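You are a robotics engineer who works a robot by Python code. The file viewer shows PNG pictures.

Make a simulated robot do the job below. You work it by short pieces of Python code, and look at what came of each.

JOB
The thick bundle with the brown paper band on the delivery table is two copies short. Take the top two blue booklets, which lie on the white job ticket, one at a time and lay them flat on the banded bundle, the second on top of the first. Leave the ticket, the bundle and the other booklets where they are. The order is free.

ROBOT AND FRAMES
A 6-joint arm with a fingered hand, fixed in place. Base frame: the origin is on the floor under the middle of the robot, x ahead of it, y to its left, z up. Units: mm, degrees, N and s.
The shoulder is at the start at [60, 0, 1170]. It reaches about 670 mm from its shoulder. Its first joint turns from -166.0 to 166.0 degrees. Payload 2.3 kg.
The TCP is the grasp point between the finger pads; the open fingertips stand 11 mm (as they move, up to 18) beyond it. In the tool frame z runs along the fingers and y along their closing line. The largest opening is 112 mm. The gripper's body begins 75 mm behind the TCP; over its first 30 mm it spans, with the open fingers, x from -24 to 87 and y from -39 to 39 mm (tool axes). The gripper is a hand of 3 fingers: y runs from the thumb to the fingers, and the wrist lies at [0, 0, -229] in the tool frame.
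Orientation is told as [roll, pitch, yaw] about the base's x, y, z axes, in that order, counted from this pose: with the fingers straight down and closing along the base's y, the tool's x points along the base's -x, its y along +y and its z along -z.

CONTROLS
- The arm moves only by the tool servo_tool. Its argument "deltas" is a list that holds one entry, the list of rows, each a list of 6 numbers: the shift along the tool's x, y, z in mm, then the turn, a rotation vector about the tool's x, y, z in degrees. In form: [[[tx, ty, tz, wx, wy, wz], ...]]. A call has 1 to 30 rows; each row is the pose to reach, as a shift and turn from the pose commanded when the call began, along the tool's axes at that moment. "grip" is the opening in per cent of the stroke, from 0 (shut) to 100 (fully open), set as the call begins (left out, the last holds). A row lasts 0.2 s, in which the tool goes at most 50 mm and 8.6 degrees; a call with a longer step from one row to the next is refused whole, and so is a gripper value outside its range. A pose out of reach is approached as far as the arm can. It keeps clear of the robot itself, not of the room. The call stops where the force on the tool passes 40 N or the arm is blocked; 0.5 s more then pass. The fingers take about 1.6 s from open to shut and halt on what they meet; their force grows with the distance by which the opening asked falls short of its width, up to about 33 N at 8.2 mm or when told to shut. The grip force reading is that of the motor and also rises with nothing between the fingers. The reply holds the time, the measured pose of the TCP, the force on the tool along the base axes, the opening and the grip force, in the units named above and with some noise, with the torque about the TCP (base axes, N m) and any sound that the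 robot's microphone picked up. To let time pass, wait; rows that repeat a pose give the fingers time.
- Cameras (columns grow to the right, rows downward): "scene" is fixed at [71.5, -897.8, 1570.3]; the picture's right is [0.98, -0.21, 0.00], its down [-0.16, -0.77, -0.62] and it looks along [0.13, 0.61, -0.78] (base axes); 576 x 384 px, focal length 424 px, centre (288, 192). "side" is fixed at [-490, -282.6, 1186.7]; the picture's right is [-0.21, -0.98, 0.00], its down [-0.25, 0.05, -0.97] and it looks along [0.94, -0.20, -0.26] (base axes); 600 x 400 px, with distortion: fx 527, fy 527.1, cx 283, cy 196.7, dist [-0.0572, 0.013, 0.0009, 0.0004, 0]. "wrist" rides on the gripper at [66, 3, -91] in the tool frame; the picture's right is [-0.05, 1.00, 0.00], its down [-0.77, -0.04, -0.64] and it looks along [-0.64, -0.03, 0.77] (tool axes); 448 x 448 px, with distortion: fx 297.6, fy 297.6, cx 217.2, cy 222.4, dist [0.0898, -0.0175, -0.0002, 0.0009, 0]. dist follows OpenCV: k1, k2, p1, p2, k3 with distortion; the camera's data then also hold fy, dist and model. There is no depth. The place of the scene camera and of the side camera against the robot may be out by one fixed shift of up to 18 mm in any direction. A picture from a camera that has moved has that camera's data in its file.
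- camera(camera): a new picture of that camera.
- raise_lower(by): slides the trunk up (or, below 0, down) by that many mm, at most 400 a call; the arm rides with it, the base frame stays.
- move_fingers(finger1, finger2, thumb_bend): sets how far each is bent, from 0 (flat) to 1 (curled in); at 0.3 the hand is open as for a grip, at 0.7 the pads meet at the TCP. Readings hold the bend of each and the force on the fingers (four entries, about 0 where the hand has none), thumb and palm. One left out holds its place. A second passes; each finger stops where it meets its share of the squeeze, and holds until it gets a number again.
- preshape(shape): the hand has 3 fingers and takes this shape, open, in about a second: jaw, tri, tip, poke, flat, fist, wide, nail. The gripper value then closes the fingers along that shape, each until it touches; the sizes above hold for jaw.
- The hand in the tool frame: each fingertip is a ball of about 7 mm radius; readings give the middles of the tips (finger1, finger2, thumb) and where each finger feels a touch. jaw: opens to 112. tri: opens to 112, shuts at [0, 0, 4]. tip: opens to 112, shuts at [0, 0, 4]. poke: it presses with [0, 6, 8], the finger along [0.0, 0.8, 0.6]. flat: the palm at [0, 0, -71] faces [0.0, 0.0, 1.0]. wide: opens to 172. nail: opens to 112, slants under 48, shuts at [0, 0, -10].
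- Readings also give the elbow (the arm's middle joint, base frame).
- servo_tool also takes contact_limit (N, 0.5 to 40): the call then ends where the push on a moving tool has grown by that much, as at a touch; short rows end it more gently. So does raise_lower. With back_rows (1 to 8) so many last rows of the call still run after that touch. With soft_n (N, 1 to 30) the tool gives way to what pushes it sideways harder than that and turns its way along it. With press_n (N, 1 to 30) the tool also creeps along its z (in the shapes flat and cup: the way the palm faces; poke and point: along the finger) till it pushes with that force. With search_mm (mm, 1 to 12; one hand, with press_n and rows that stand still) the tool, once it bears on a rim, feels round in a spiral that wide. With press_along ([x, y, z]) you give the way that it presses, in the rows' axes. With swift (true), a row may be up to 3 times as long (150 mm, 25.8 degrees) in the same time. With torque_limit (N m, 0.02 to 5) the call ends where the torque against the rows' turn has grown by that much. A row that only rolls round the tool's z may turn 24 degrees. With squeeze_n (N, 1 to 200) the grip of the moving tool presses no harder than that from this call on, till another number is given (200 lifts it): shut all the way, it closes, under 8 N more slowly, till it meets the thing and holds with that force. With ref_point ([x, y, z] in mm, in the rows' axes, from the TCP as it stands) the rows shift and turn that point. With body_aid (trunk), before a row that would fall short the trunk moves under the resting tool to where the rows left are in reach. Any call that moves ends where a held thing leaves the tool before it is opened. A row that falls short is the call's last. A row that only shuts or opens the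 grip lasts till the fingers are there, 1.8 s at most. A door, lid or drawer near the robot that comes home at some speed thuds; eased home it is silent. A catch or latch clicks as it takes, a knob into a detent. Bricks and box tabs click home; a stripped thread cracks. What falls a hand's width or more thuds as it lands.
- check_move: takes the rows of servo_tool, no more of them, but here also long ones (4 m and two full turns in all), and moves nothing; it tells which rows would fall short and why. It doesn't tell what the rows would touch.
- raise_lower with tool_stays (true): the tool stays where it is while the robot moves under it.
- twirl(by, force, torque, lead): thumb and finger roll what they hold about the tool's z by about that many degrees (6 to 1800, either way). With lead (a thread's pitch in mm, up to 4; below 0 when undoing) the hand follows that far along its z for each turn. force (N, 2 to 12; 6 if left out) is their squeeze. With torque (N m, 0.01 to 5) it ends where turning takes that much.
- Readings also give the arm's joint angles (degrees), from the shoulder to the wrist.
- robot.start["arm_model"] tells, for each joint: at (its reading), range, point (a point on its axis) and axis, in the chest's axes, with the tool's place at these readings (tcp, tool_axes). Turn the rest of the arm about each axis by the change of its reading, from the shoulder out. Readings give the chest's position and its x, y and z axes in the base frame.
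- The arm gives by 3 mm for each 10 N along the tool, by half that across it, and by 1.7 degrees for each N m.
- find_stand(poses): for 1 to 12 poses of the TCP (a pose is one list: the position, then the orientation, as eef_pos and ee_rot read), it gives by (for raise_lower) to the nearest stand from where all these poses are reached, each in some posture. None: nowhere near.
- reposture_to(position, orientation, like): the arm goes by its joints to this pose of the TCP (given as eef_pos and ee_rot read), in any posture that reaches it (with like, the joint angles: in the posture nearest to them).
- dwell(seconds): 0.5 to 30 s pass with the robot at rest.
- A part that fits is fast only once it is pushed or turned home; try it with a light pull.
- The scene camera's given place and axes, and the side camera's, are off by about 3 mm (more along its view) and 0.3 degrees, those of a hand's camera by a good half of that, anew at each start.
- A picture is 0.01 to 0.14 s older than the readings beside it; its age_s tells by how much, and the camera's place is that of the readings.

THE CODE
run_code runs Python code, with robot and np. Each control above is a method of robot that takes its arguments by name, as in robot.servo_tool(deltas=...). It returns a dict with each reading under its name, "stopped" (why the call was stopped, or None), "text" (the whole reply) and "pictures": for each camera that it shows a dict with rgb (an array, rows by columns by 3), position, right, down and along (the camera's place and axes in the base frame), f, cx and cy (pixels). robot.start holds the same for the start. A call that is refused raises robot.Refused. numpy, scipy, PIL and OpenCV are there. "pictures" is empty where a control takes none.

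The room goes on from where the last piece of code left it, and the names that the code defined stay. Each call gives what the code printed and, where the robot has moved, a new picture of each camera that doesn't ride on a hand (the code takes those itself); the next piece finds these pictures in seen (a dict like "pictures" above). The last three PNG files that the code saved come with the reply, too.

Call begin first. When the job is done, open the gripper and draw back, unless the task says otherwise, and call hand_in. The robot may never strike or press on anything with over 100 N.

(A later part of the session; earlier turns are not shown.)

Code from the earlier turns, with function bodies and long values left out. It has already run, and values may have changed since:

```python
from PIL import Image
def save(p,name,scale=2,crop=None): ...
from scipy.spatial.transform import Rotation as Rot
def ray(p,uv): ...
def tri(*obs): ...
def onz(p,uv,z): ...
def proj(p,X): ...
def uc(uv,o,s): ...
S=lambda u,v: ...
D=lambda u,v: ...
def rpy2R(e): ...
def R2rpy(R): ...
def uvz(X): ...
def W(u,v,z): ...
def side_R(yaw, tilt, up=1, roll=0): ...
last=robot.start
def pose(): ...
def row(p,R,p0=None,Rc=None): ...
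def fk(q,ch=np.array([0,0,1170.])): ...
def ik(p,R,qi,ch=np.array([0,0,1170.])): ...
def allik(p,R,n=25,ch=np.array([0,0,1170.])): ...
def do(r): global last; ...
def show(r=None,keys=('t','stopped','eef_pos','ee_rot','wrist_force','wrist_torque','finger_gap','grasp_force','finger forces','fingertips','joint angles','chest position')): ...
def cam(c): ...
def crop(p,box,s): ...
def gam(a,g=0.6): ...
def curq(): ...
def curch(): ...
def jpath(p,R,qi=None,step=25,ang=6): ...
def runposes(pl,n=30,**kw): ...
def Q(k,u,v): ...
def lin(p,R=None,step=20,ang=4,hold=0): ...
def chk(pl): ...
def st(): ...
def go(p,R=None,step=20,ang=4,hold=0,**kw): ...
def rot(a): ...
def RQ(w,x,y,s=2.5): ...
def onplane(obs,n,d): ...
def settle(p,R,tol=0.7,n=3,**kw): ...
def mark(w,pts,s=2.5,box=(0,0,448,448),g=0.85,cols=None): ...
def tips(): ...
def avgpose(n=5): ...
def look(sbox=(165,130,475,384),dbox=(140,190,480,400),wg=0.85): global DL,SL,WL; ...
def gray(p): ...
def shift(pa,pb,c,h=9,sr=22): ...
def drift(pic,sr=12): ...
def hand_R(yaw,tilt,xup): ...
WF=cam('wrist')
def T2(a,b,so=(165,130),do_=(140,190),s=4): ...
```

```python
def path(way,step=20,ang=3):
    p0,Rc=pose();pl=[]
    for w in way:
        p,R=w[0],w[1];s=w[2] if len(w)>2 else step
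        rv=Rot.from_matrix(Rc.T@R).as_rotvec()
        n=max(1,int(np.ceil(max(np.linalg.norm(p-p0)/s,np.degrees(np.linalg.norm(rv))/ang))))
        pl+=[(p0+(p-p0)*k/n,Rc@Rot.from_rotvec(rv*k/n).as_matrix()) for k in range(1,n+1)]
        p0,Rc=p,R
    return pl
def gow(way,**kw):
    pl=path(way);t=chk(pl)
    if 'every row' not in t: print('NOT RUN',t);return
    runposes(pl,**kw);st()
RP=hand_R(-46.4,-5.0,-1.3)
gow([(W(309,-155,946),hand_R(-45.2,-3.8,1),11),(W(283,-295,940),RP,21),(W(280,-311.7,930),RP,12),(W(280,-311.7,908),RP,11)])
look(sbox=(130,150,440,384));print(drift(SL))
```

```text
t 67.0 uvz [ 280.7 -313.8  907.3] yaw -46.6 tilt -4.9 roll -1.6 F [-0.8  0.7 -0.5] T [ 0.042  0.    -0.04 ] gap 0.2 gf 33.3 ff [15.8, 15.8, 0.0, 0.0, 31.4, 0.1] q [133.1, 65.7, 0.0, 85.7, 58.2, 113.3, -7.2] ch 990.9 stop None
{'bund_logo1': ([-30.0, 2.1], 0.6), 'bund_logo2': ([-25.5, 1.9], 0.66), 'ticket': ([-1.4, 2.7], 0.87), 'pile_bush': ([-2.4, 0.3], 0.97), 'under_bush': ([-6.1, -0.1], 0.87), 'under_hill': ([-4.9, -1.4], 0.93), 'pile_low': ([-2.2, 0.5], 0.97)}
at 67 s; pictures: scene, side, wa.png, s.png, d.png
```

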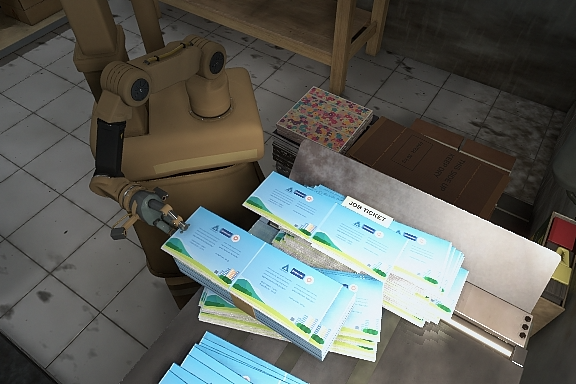

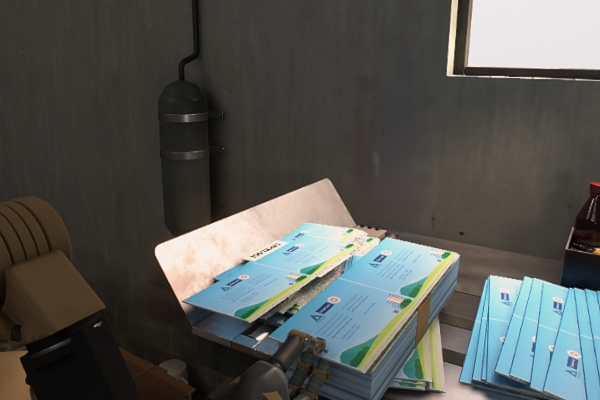

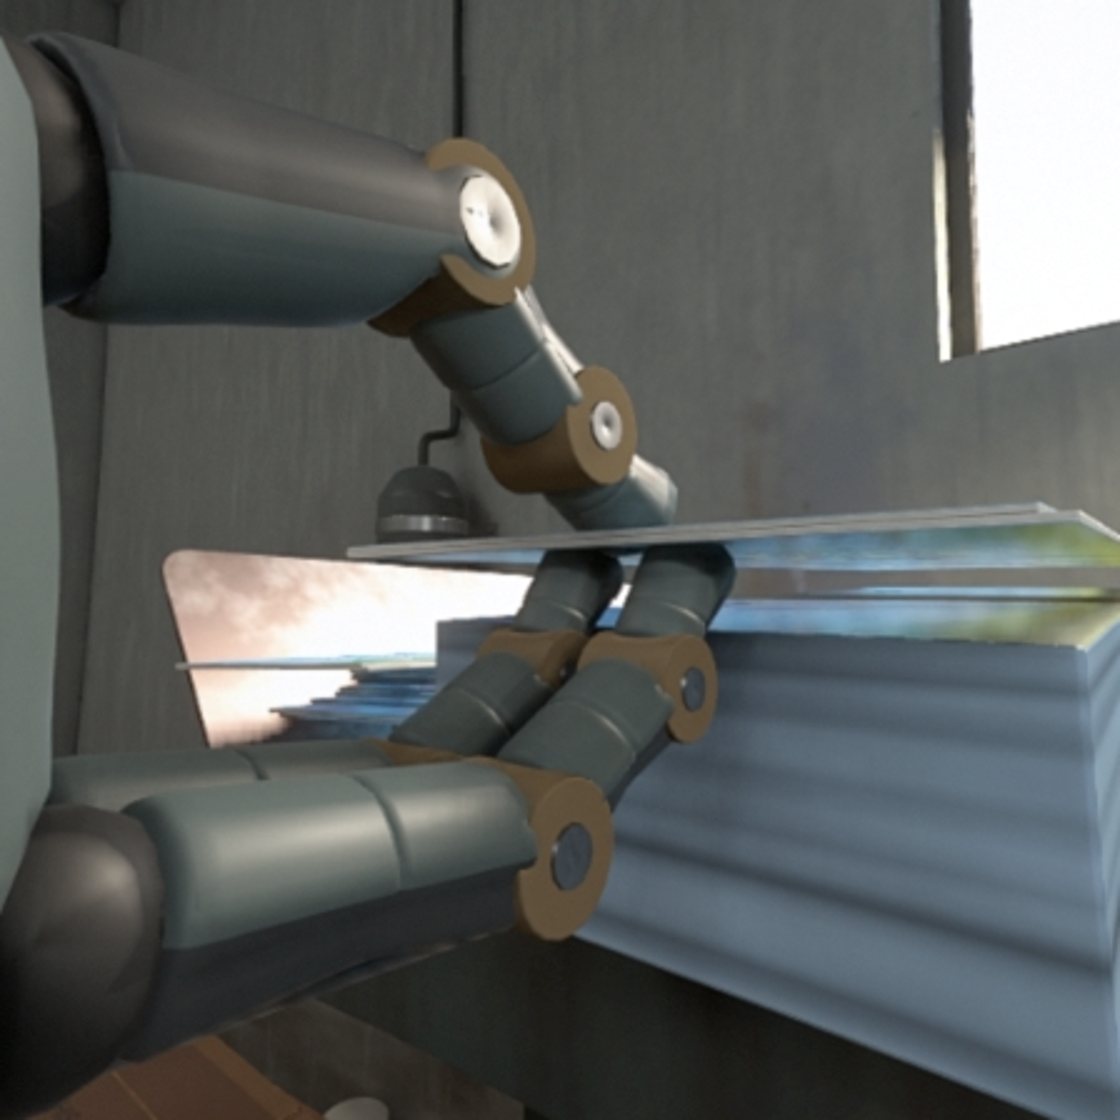

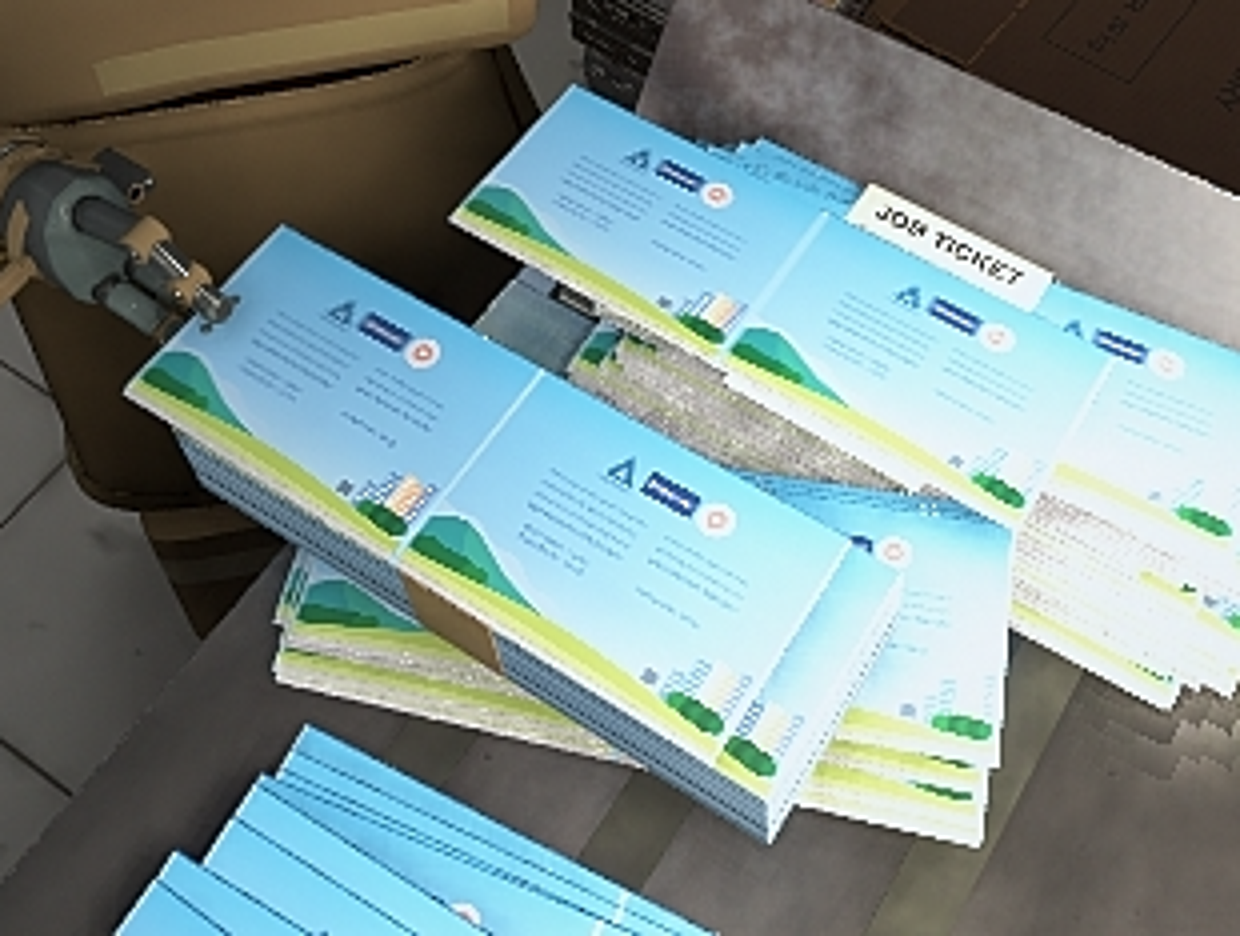

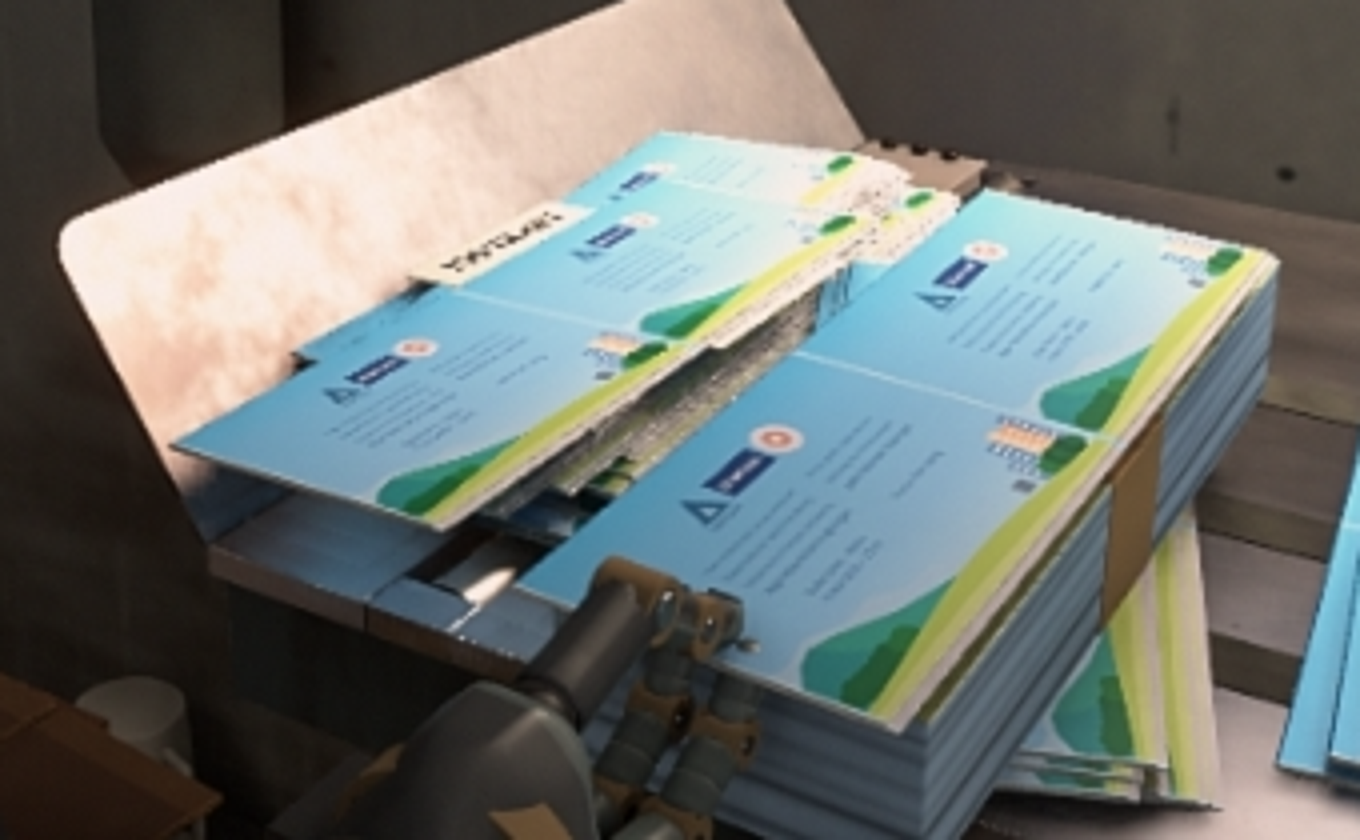

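```python
for n,a,b in [('A',(284,224),(514,586)),('B',(123,392),(899,732)),('C',(853,537),(985,190)),('D',(722,760),(1268,250)),('logo1',(422,352),(775,438)),('logo2',(717,519),(987,251))]:
    print(n,T2(a,b,so=(130,150)))
def tool_pt(w,x,y,ztool=None,xtool=None):
    # pixel (rotated 2.5x picture) -> tool frame point on the plane z or x given
    pc=dict(position=np.array([66,3,-91.]),f=297.6,fy=297.6,cx=217.2,cy=222.4,dist=w['dist'])
    W0=robot.start;Rs=rpy2R(W0['ee_rot'])
    pc.update(right=Rs.T@np.array([0.0502,0.9988,-0.0052]),down=Rs.T@np.array([0.7702,-0.0354,0.6367]),along=Rs.T@np.array([0.6358,-0.036,-0.771]))
    return ray(pc,RQ(w,x,y)[1])
def pair(w,a,b,width=112):
    (o,v1),(o,v2)=tool_pt(w,*a),tool_pt(w,*b);v1=v1/v1[2];v2=v2/v2[2]
    d=width/abs(v1[0]-v2[0]);return (o+d*v1).round(1),(o+d*v2).round(1)
print('held (underside corners)',pair(WL,(347,557),(1081,521)))
print('bundle (top corners)',pair(WL,(437,620),(1088,650)))
```

```text
A (array([ 267.5, -260. ,  897.3]), [0.1, 0.1])
B (array([ 266.1, -372.7,  893.6]), [0.2, 0.2])
C (array([ 586.3, -263. ,  915.1]), [0.5, 0.5])
D (array([ 588.3, -372.1,  912. ]), [0.9, 0.9])
logo1 (array([ 372.6, -283.8,  903.3]), [0.8, 0.8])
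logo2 (array([ 533.2, -285.7,  911.8]), [0.6, 0.6])
held (underside corners) (array([-54. ,  -0.3,  -8.7]), array([58. ,  0.4, -8.7]))
bundle (top corners) (array([-56.4,  13.3,  14.7]), array([55.6, 14.4, 14.7]))
at 67 s; pictures: none, as the robot has not moved
```

```python
do(robot.servo_tool(deltas=[[[-1.2,5,0,0,0,0],[-2.2,9,0,0,0,0],[-2.2,11.3,0,0,0,0]]],contact_limit=3));st()
WF=cam('wrist')
if not last['stopped']:
    do(robot.servo_tool(deltas=[[[0]*6,[0,0,-6,0,0,0],[0,0,-17,0,0,0],[0,0,-28,0,0,0]]],grip=13));st()
look(sbox=(130,150,440,384));print(drift(SL));print(last['fingertips'])
Image.fromarray(np.vstack([rot(gam(crop(w,(150,0,320,448),2.5),.85)) for w in (WF,WL)])).save('wa.png')
```

```text
t 68.0 uvz [ 280.7 -311.4  895.1] yaw -46.6 tilt -4.9 roll -1.6 F [ 0.4 -0.1  0.5] T [-0.014  0.014  0.01 ] gap 0.2 gf 33.2 ff [15.8, 15.8, 0.0, 0.0, 31.1, 0.0] q [133.1, 67.8, 0.0, 85.1, 58.1, 113.5, -8.7] ch 990.9 stop None
t 70.0 uvz [ 251.2 -310.2  892.4] yaw -46.7 tilt -5.0 roll -1.6 F [ 0.3 -0.4  0.1] T [-0.014  0.014 -0.01 ] gap 15.9 gf 0.1 ff [0.0, 0.0, 0.0, 0.0, 0.0, 0.0] q [137.8, 68.1, 0.0, 85.2, 52.3, 116.6, -10.8] ch 990.9 stop None
{'bund_logo1': ([-27.5, -1.1], 0.77), 'bund_logo2': ([-23.5, -1.3], 0.7), 'ticket': ([-1.6, 3.1], 0.86), 'pile_bush': ([-2.4, 0.3], 0.98), 'under_bush': ([-5.4, -0.6], 0.84), 'under_hill': ([-5.6, -1.8], 0.93), 'pile_low': ([-2.6, 0.6], 0.98)}
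[[9.8, 13.9, 4.3], [-10.1, 14.1, 3.9], [-0.1, -15.1, 2.9]]
at 70 s; pictures: scene, side, s.png, d.png, wa.png
```

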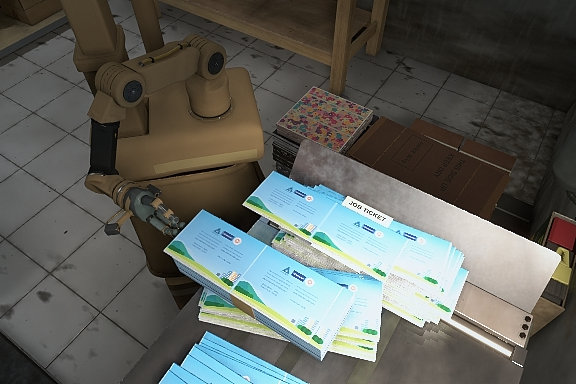

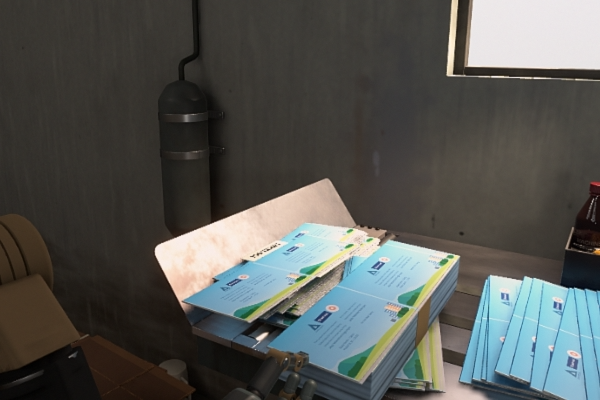

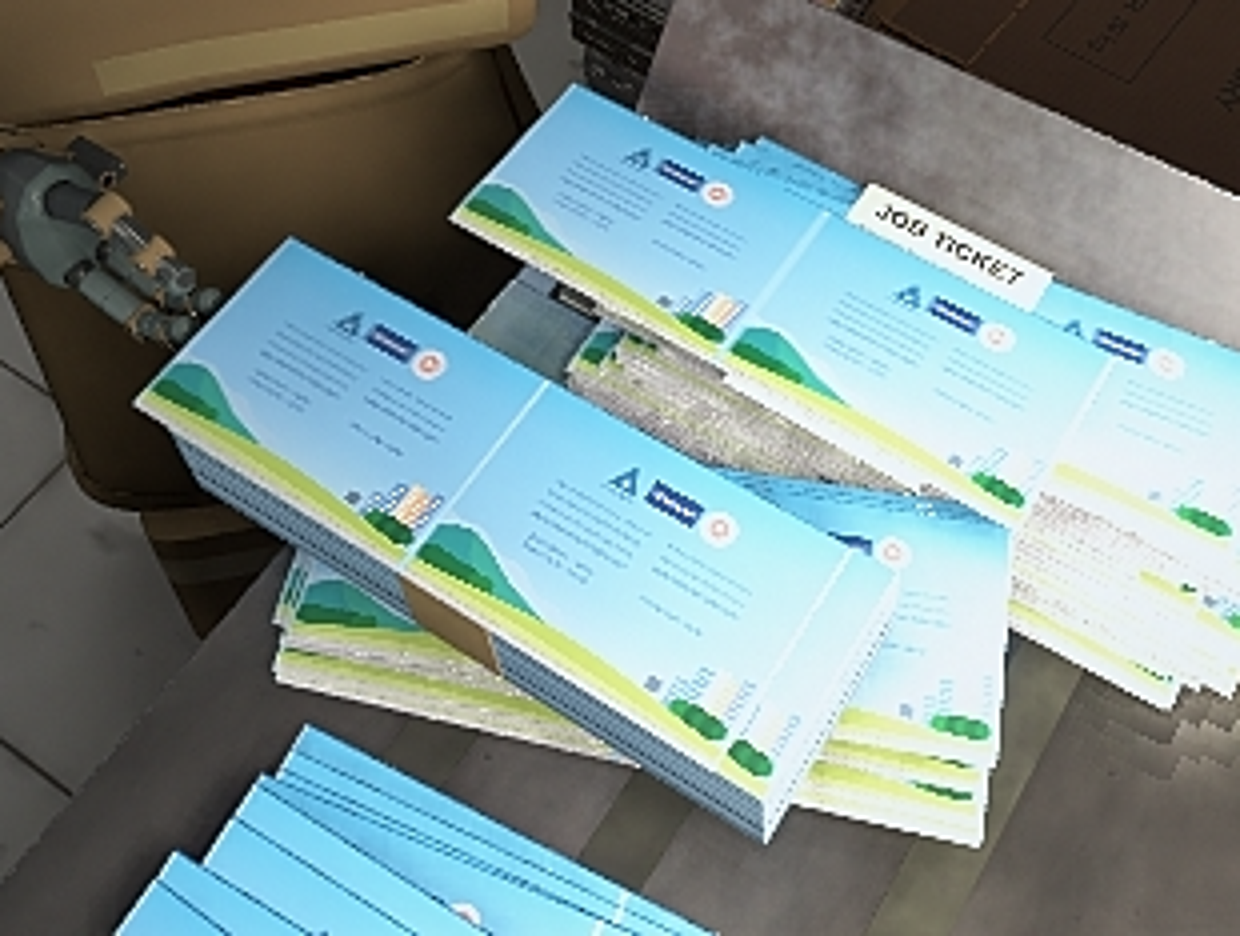

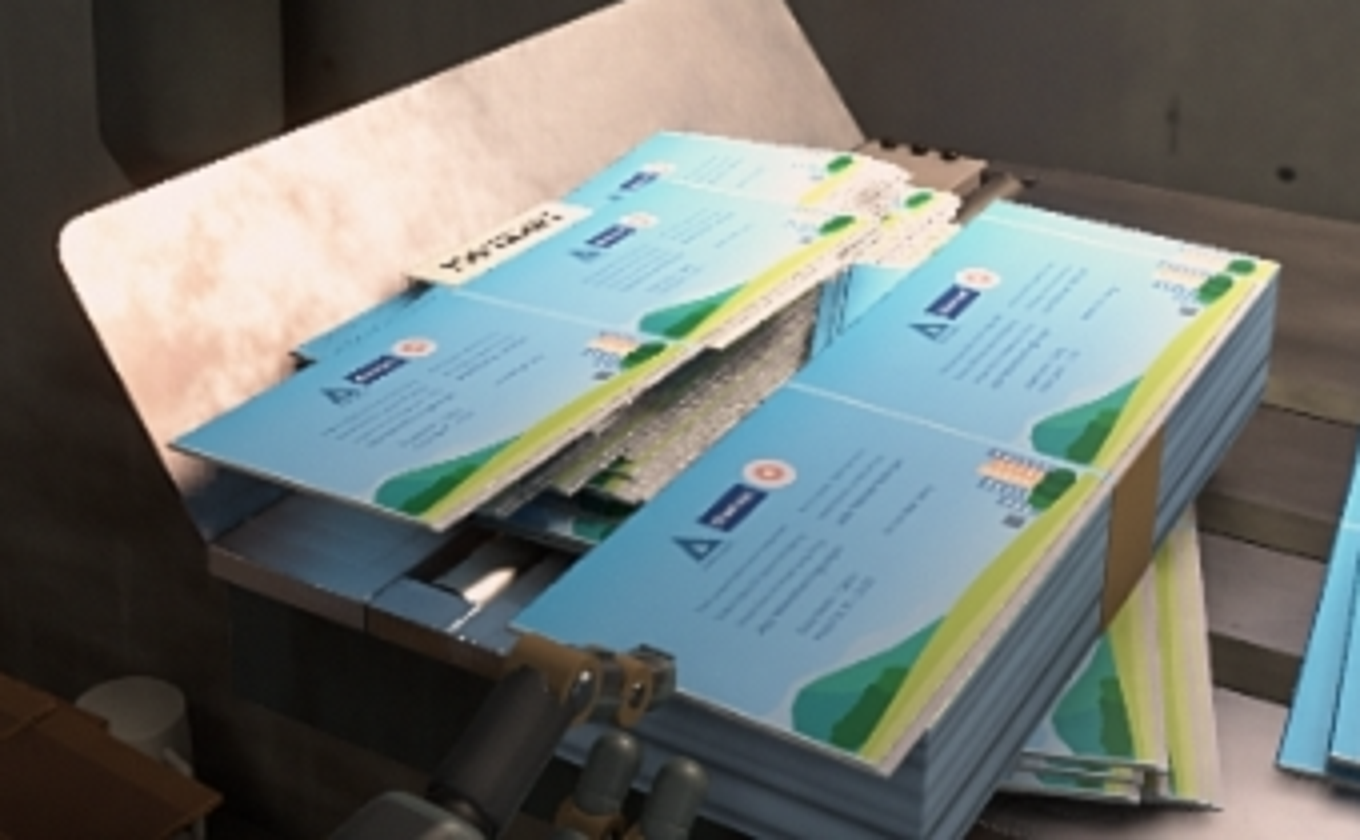

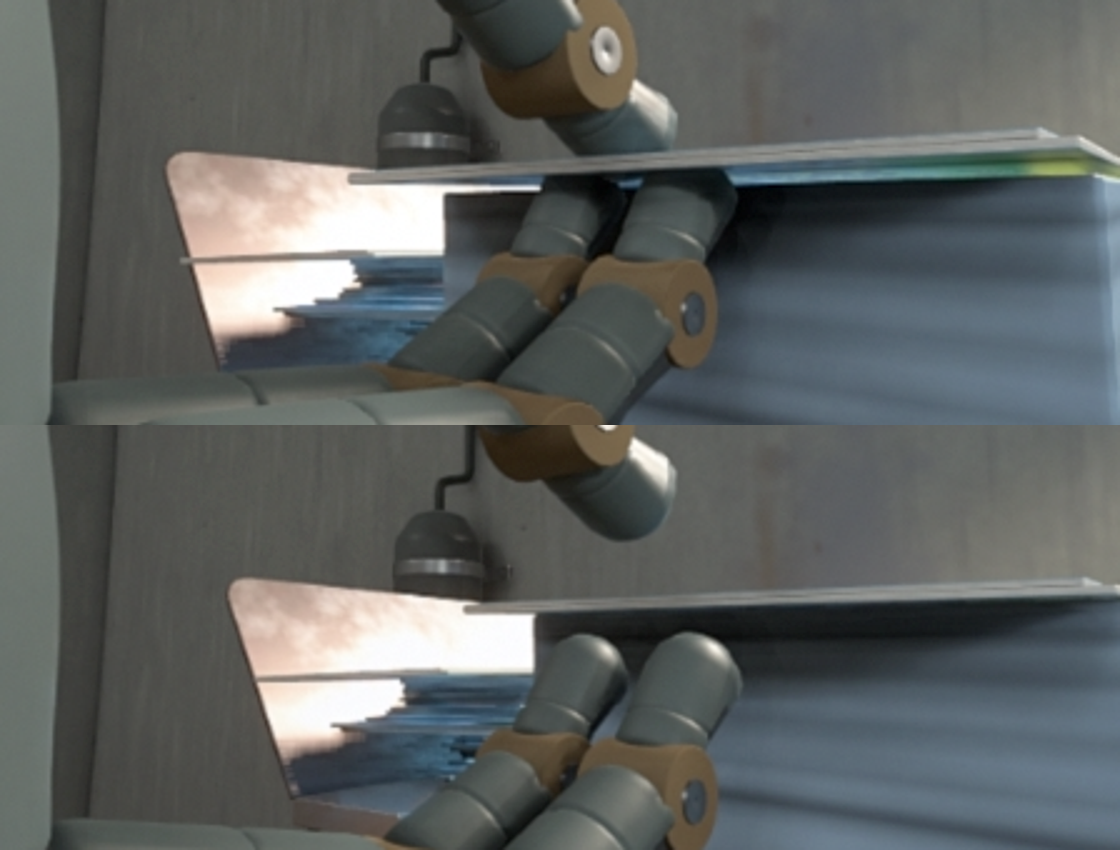

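```python
print(pair(WL,(466,559),(1087,534),108))
RS=hand_R(-45.3,-3.5,-1.4)
gow([(W(252,-309.5,906),RS,7)])
WF=cam('wrist')
p,R=pose();print(row(W(282.5,-309.5,907.8),RS))
gow([(W(282.5,-309.5,907.8),RS,5)],contact_limit=2.5)
look(sbox=(130,150,440,384));print(drift(SL));print(last['text'])
Image.fromarray(np.vstack([rot(gam(crop(w,(170,0,340,448),2.5),.85)) for w in (WF,WL)])).save('wa.png')
```

```text
(array([-52.3,   0.6,  19.7]), array([55.7,  1.1, 19.7]))
t 70.8 uvz [ 253.4 -309.5  908.5] yaw -45.3 tilt -3.5 roll -1.3 F [-0.6 -0.  -0.3] T [-0.035 -0.007  0.   ] gap 16.0 gf 0.0 ff [0.0, 0.0, 0.1, 0.0, 0.1, 0.0] q [137.7, 64.5, 0.0, 85.6, 51.1, 115.6, -7.4] ch 990.9 stop None
[-0.0864609285496595, 2.479998357654296, 29.04623733028054, 0.0013841398753237615, 0.020430292563097474, 0.09632048449063585]
t 72.5 uvz [ 281.7 -309.3  906.5] yaw -45.3 tilt -3.6 roll -1.3 F [-0.2 -0.6  0.9] T [-0.021 -0.007  0.   ] gap 16.0 gf 0.0 ff [0.0, 0.0, 0.1, 0.1, 0.1, 0.0] q [132.9, 64.8, 0.0, 85.8, 57.0, 112.3, -6.1] ch 990.9 stop None
{'bund_logo1': ([-9.3, -0.8], 0.94), 'bund_logo2': ([-9.2, -1.4], 0.98), 'ticket': ([-1.8, 3.6], 0.86), 'pile_bush': ([-2.9, 0.5], 0.98), 'under_bush': ([-6.2, -0.7], 0.84), 'under_hill': ([-5.6, -1.8], 0.93), 'pile_low': ([-2.6, 0.6], 0.97)}
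t: 72.5
eef_pos: [-19.5, -417.9, 906.5]
ee_rot: [-93.6, -1.3, 44.8]
wrist_force: [-0.6, -0.3, 0.9]
wrist_torque: [-0.02, 0.01, 0.0]
finger_gap: 16.0
grasp_force: 0.0
shape: jaw
bend: [0.65, 0.65, 0.64]
finger forces: [0.0, 0.0, 0.1, 0.1, 0.1, 0.0]
fingertips: [[10.0, 13.0, 3.5], [-10.1, 14.1, 3.9], [-0.1, -15.1, 2.9]]
joint angles: [132.9, 64.8, 0.0, 85.8, 57.0, 112.3, -6.1]
elbow: [-91.1, -156.5, 1062.0]
joints allow a turn about the tool's z of: [170.0, -160.0]
trunk travel left (down, up): [-345.0, 245.0]
chest position: [-1.4, -0.9, 990.9]
chest axes: [[1.0, 0.0, 0.002], [0.0, 1.0, -0.0001], [-0.002, 0.0001, 1.0]]
at 73 s; pictures: scene, side, s.png, d.png, wa.png
```

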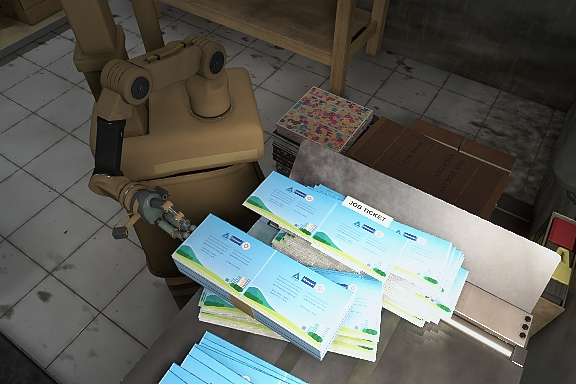

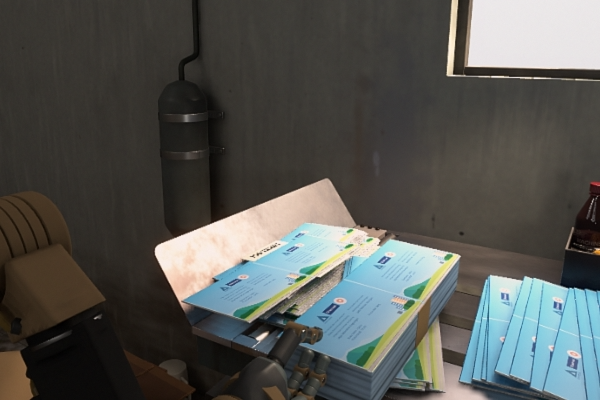

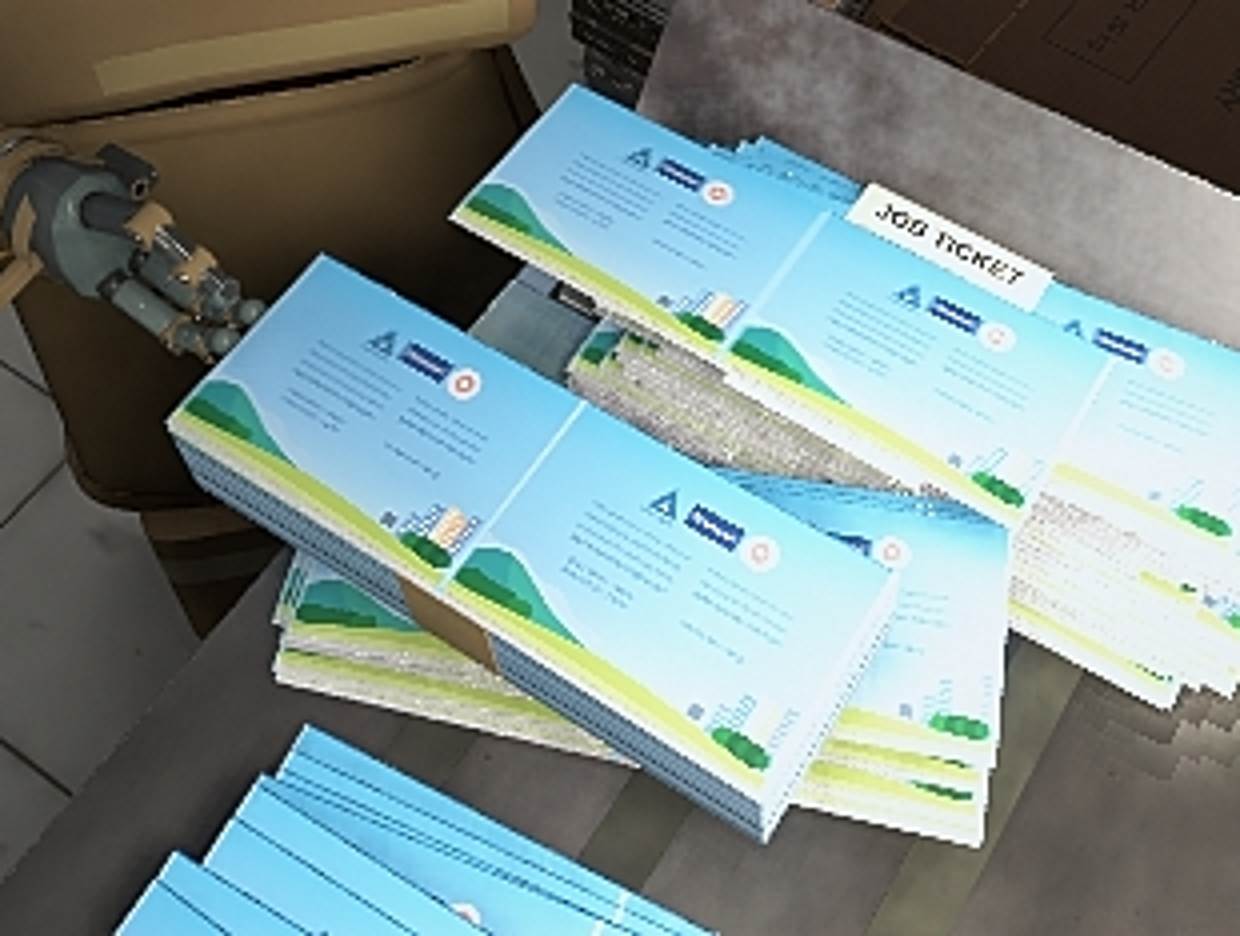

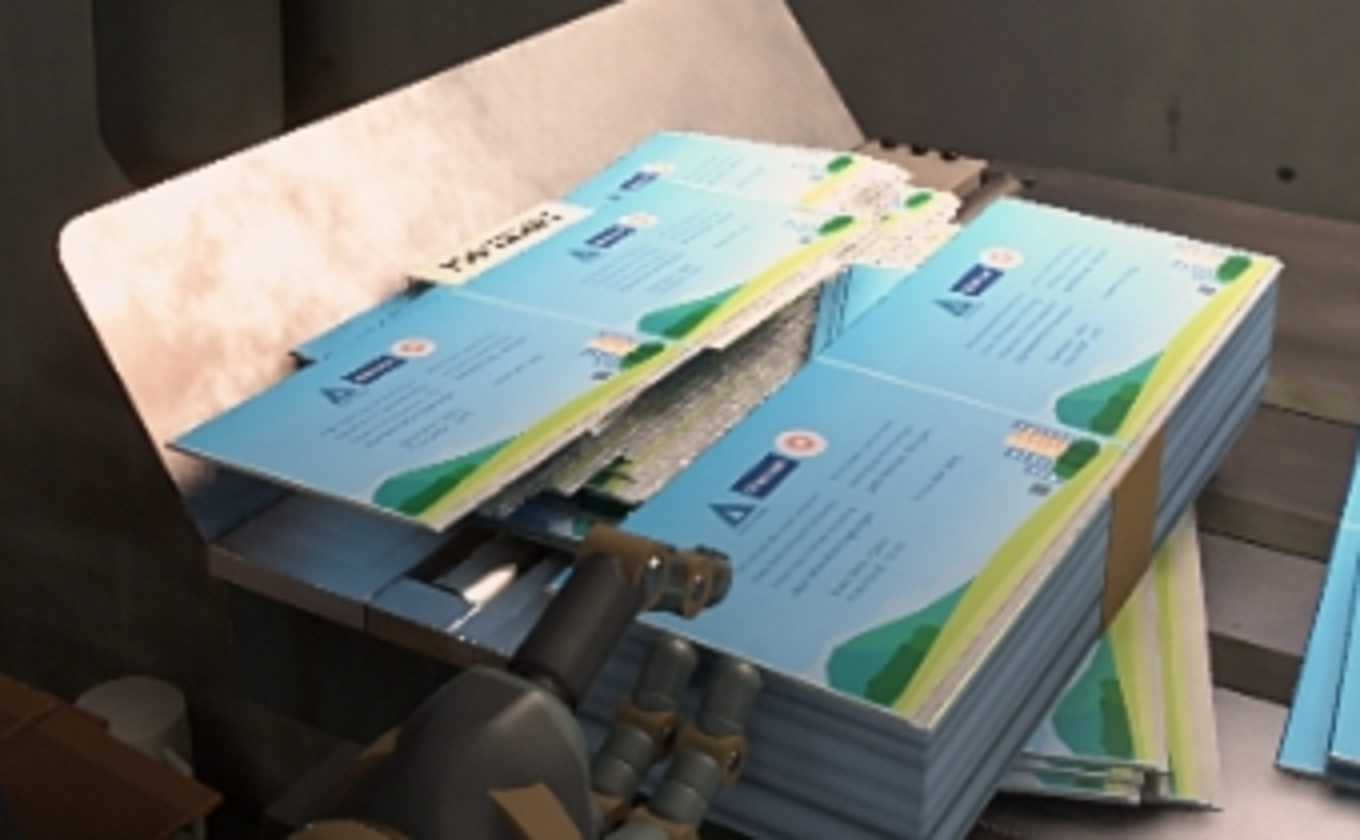

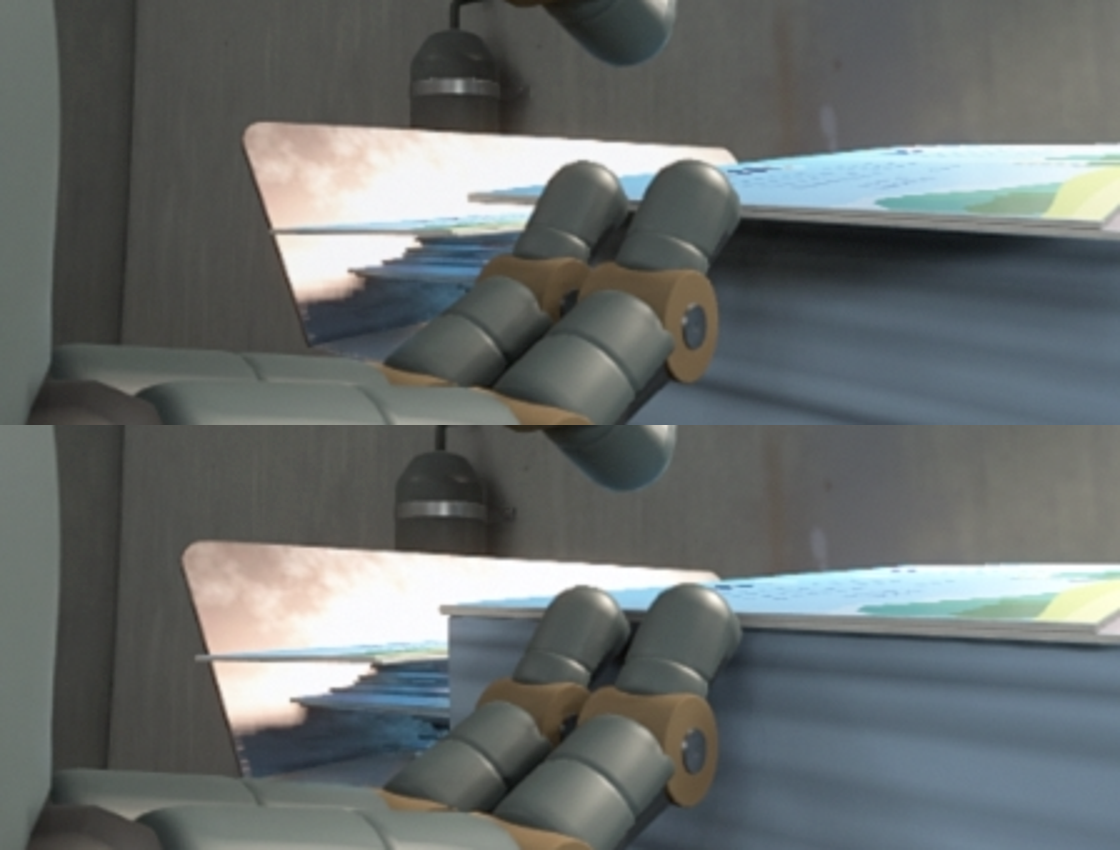

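```python
for n,a,b in [('A2',(575,86),(167,443)),('B2',(448,217),(440,530)),('logo1',(717,193),(415,348)),('logo2',(995,338),(640,220))]:
    print(n,T2(a,b,so=(130,150)))
RG=hand_R(-45,0,1.4)
gow([(W(264,-309.5,906),RS,9),(W(268,-200,892),hand_R(-45,-1,1),25),(W(290,-139,883),RG,22),(W(306,-139,882.5),RG,8)],grip=20)
look();print(drift(SL))
```

```text
A2 (array([320.7, -84. , 868.6]), [2.0, 2.0])
B2 (array([ 319. , -197.6,  871.7]), [0.6, 0.6])
logo1 (array([ 426.4, -107.5,  870.8]), [0.9, 0.9])
logo2 (array([ 586.4, -108.7,  871. ]), [1.9, 1.9])
t 75.4 uvz [ 306.7 -139.9  882. ] yaw -44.7 tilt 0.0 roll 1.6 F [ 0.4 -1.1  0.5] T [ 0.042 -0.028 -0.01 ] gap 23.8 gf 0.0 ff [0.0, 0.1, 0.1, 0.1, 0.0, 0.0] q [123.7, 56.0, 0.0, 137.8, 63.5, 113.2, -52.4] ch 990.9 stop None
{'bund_logo1': ([-9.3, -0.8], 0.94), 'bund_logo2': ([-9.2, -1.4], 0.99), 'ticket': ([-1.8, 3.6], 0.86), 'pile_bush': ([-2.9, 0.5], 0.98), 'under_bush': ([-6.9, -0.7], 0.85), 'under_hill': ([-5.9, -2.1], 0.93), 'pile_low': ([-2.6, 0.6], 0.96)}
at 75 s; pictures: scene, side, wa.png, s.png, d.png
```

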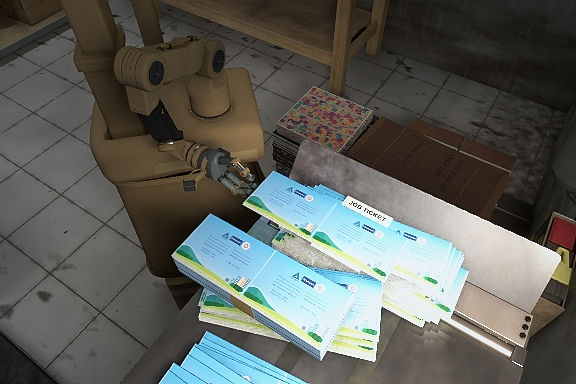

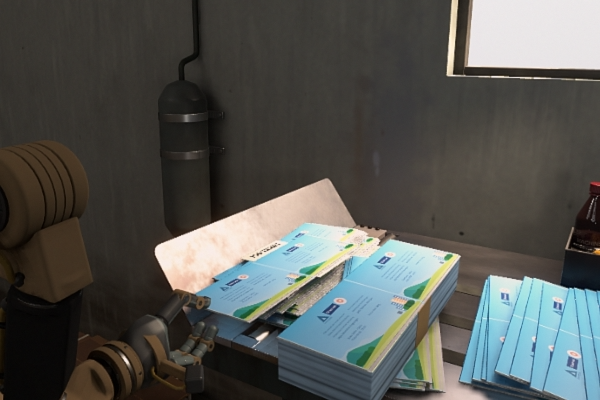

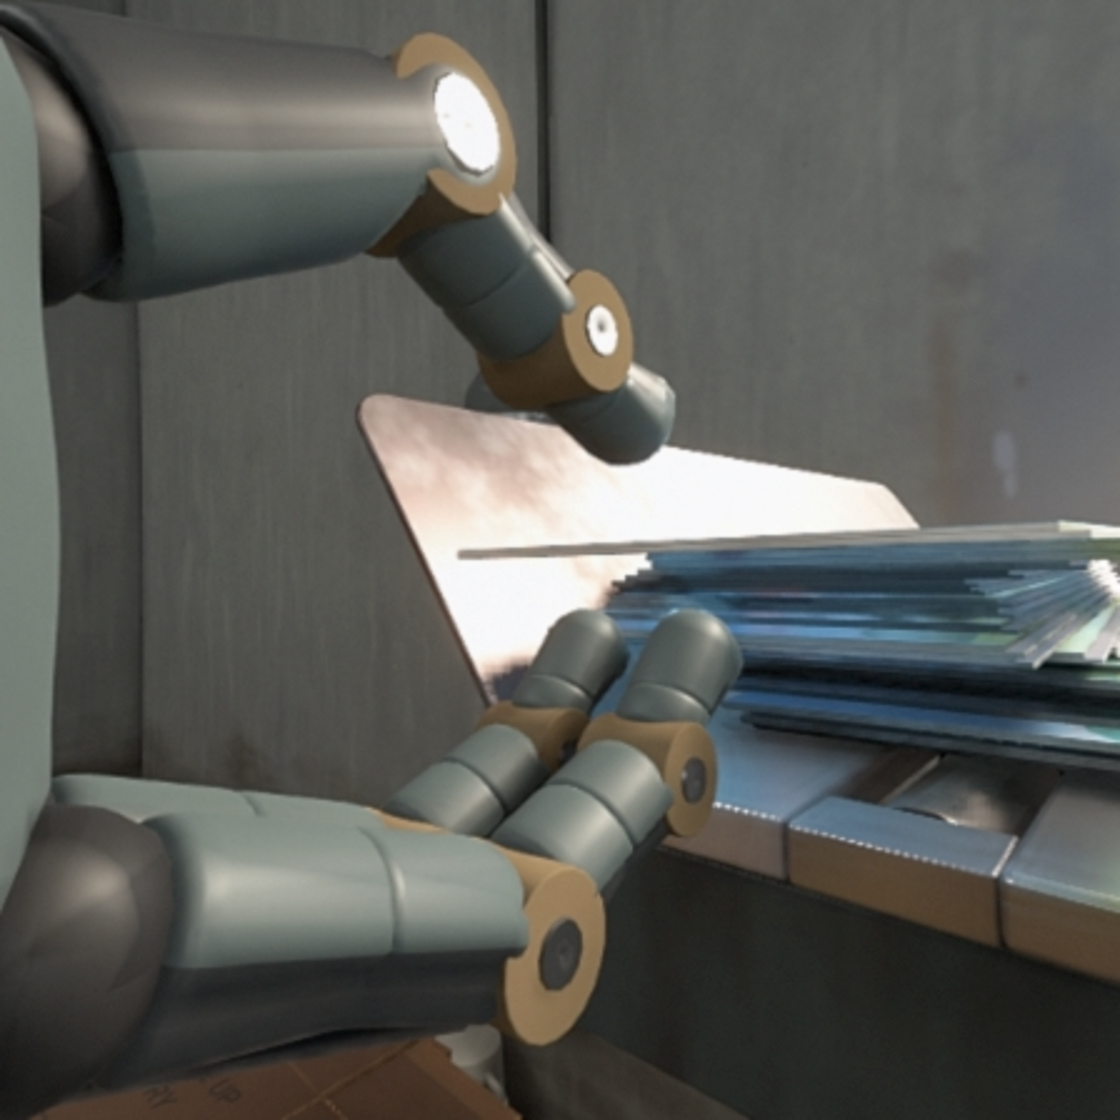

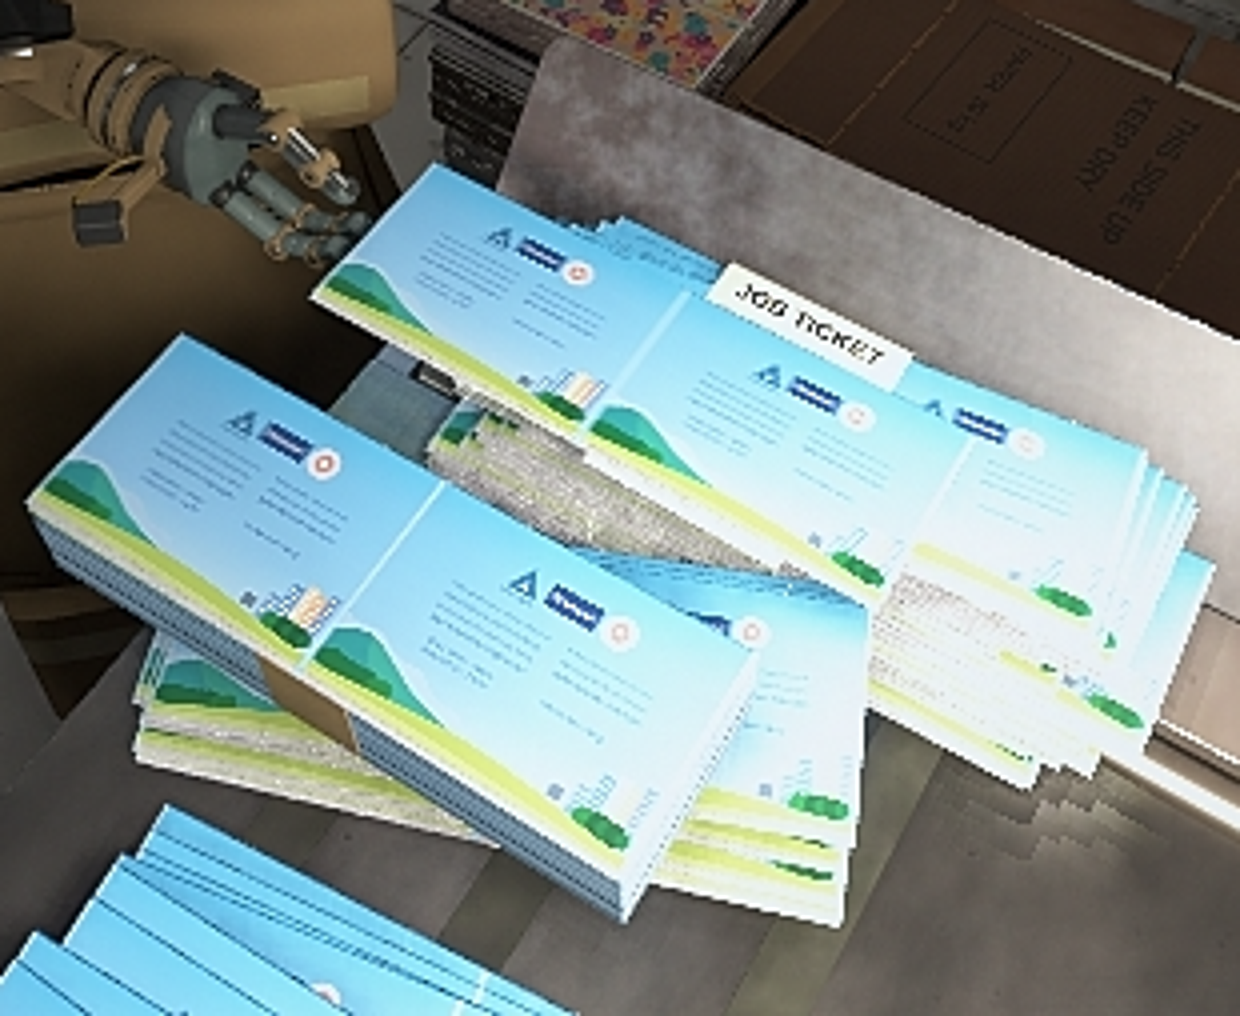

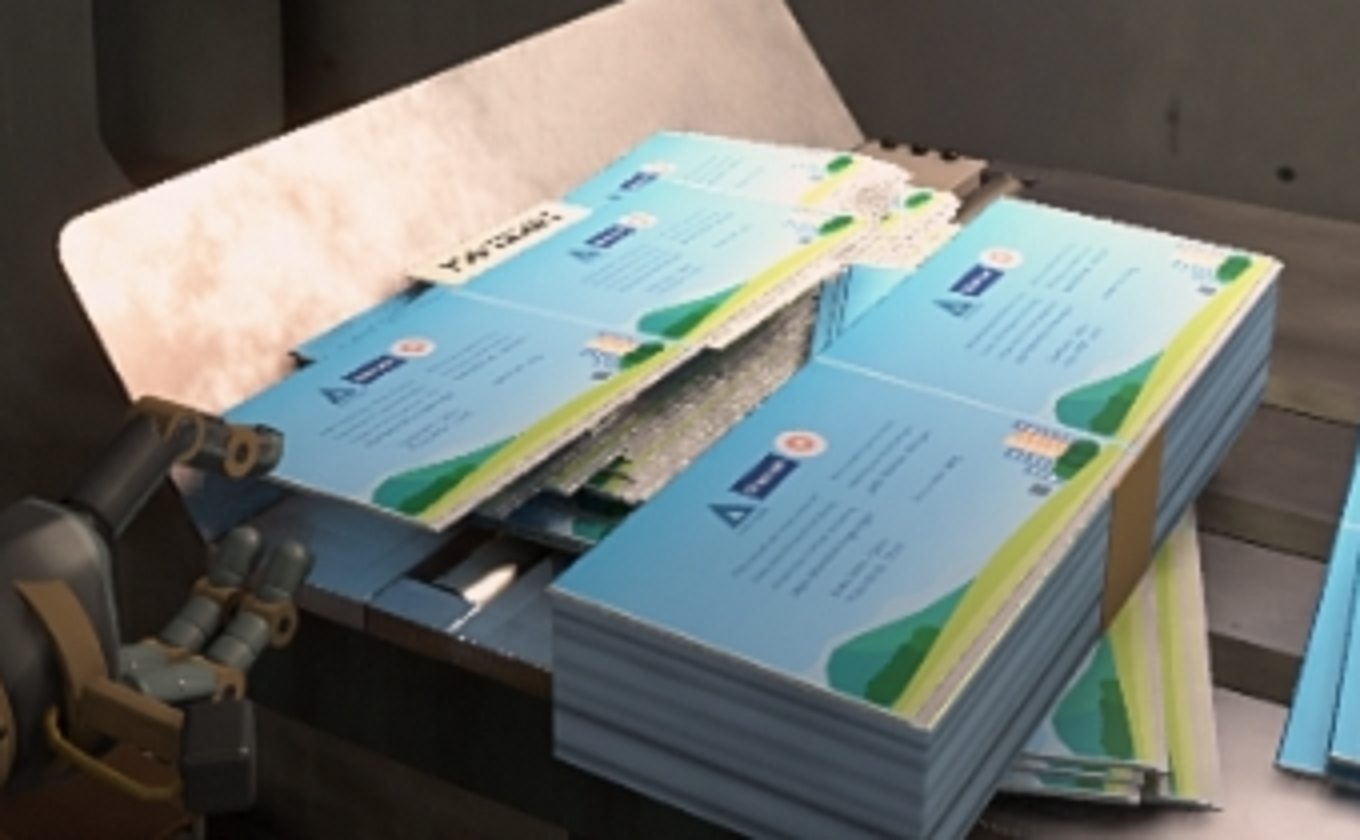

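```python
a,b=pair(WL,(458,554),(1091,533));print(a,b)
m=(a+b)/2
d=np.array([m[0],m[1]-0.3,m[2]+9.0]);print(d)
do(robot.servo_tool(deltas=[[list(map(float,np.r_[d*k/4,0,0,0])) for k in range(1,5)]],grip=13));st()
WF=cam('wrist')
do(robot.servo_tool(deltas=[[[0]*6,[0,-4,0,0,0,0],[0,-8,0,0,0,0],[0,-12,0,0,0,0]]],grip=0));st()
look();print(drift(SL))
Image.fromarray(np.vstack([rot(gam(crop(w,(150,0,320,448),2.5),.85)) for w in (WF,WL)])).save('wa.png')
```

```text
[-56.   -0.6  20.8] [56.   1.  20.8]
[ 0.  -0.1 29.8]
t 76.6 uvz [ 336.9 -138.8  880.8] yaw -44.7 tilt 0.0 roll 1.6 F [ 0.7 -0.1  0.3] T [ 0.014 -0.    -0.01 ] gap 13.4 gf 0.1 ff [0.0, 0.0, 0.1, 0.0, 0.0, 0.0] q [115.1, 56.0, 0.0, 135.6, 71.2, 115.0, -50.7] ch 990.9 stop None
t 78.1 uvz [ 335.7 -139.2  894.2] yaw -44.8 tilt 0.1 roll 1.5 F [ 0.   0.  -0.2] T [-0.021  0.064 -0.01 ] gap 0.3 gf 32.5 ff [16.1, 15.8, 0.1, 0.0, 31.6, 0.0] q [115.0, 52.3, 0.0, 137.5, 71.9, 114.0, -48.5] ch 990.9 stop None
{'bund_logo1': ([-10.2, -0.8], 0.92), 'bund_logo2': ([-9.2, -1.4], 0.97), 'ticket': ([-1.7, 4.2], 0.89), 'pile_bush': ([-2.5, 0.7], 0.98), 'under_bush': ([-7.2, -1.0], 0.88), 'under_hill': ([-6.2, -2.3], 0.93), 'pile_low': ([-2.6, 0.6], 0.96)}
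at 78 s; pictures: scene, side, s.png, d.png, wa.png
```

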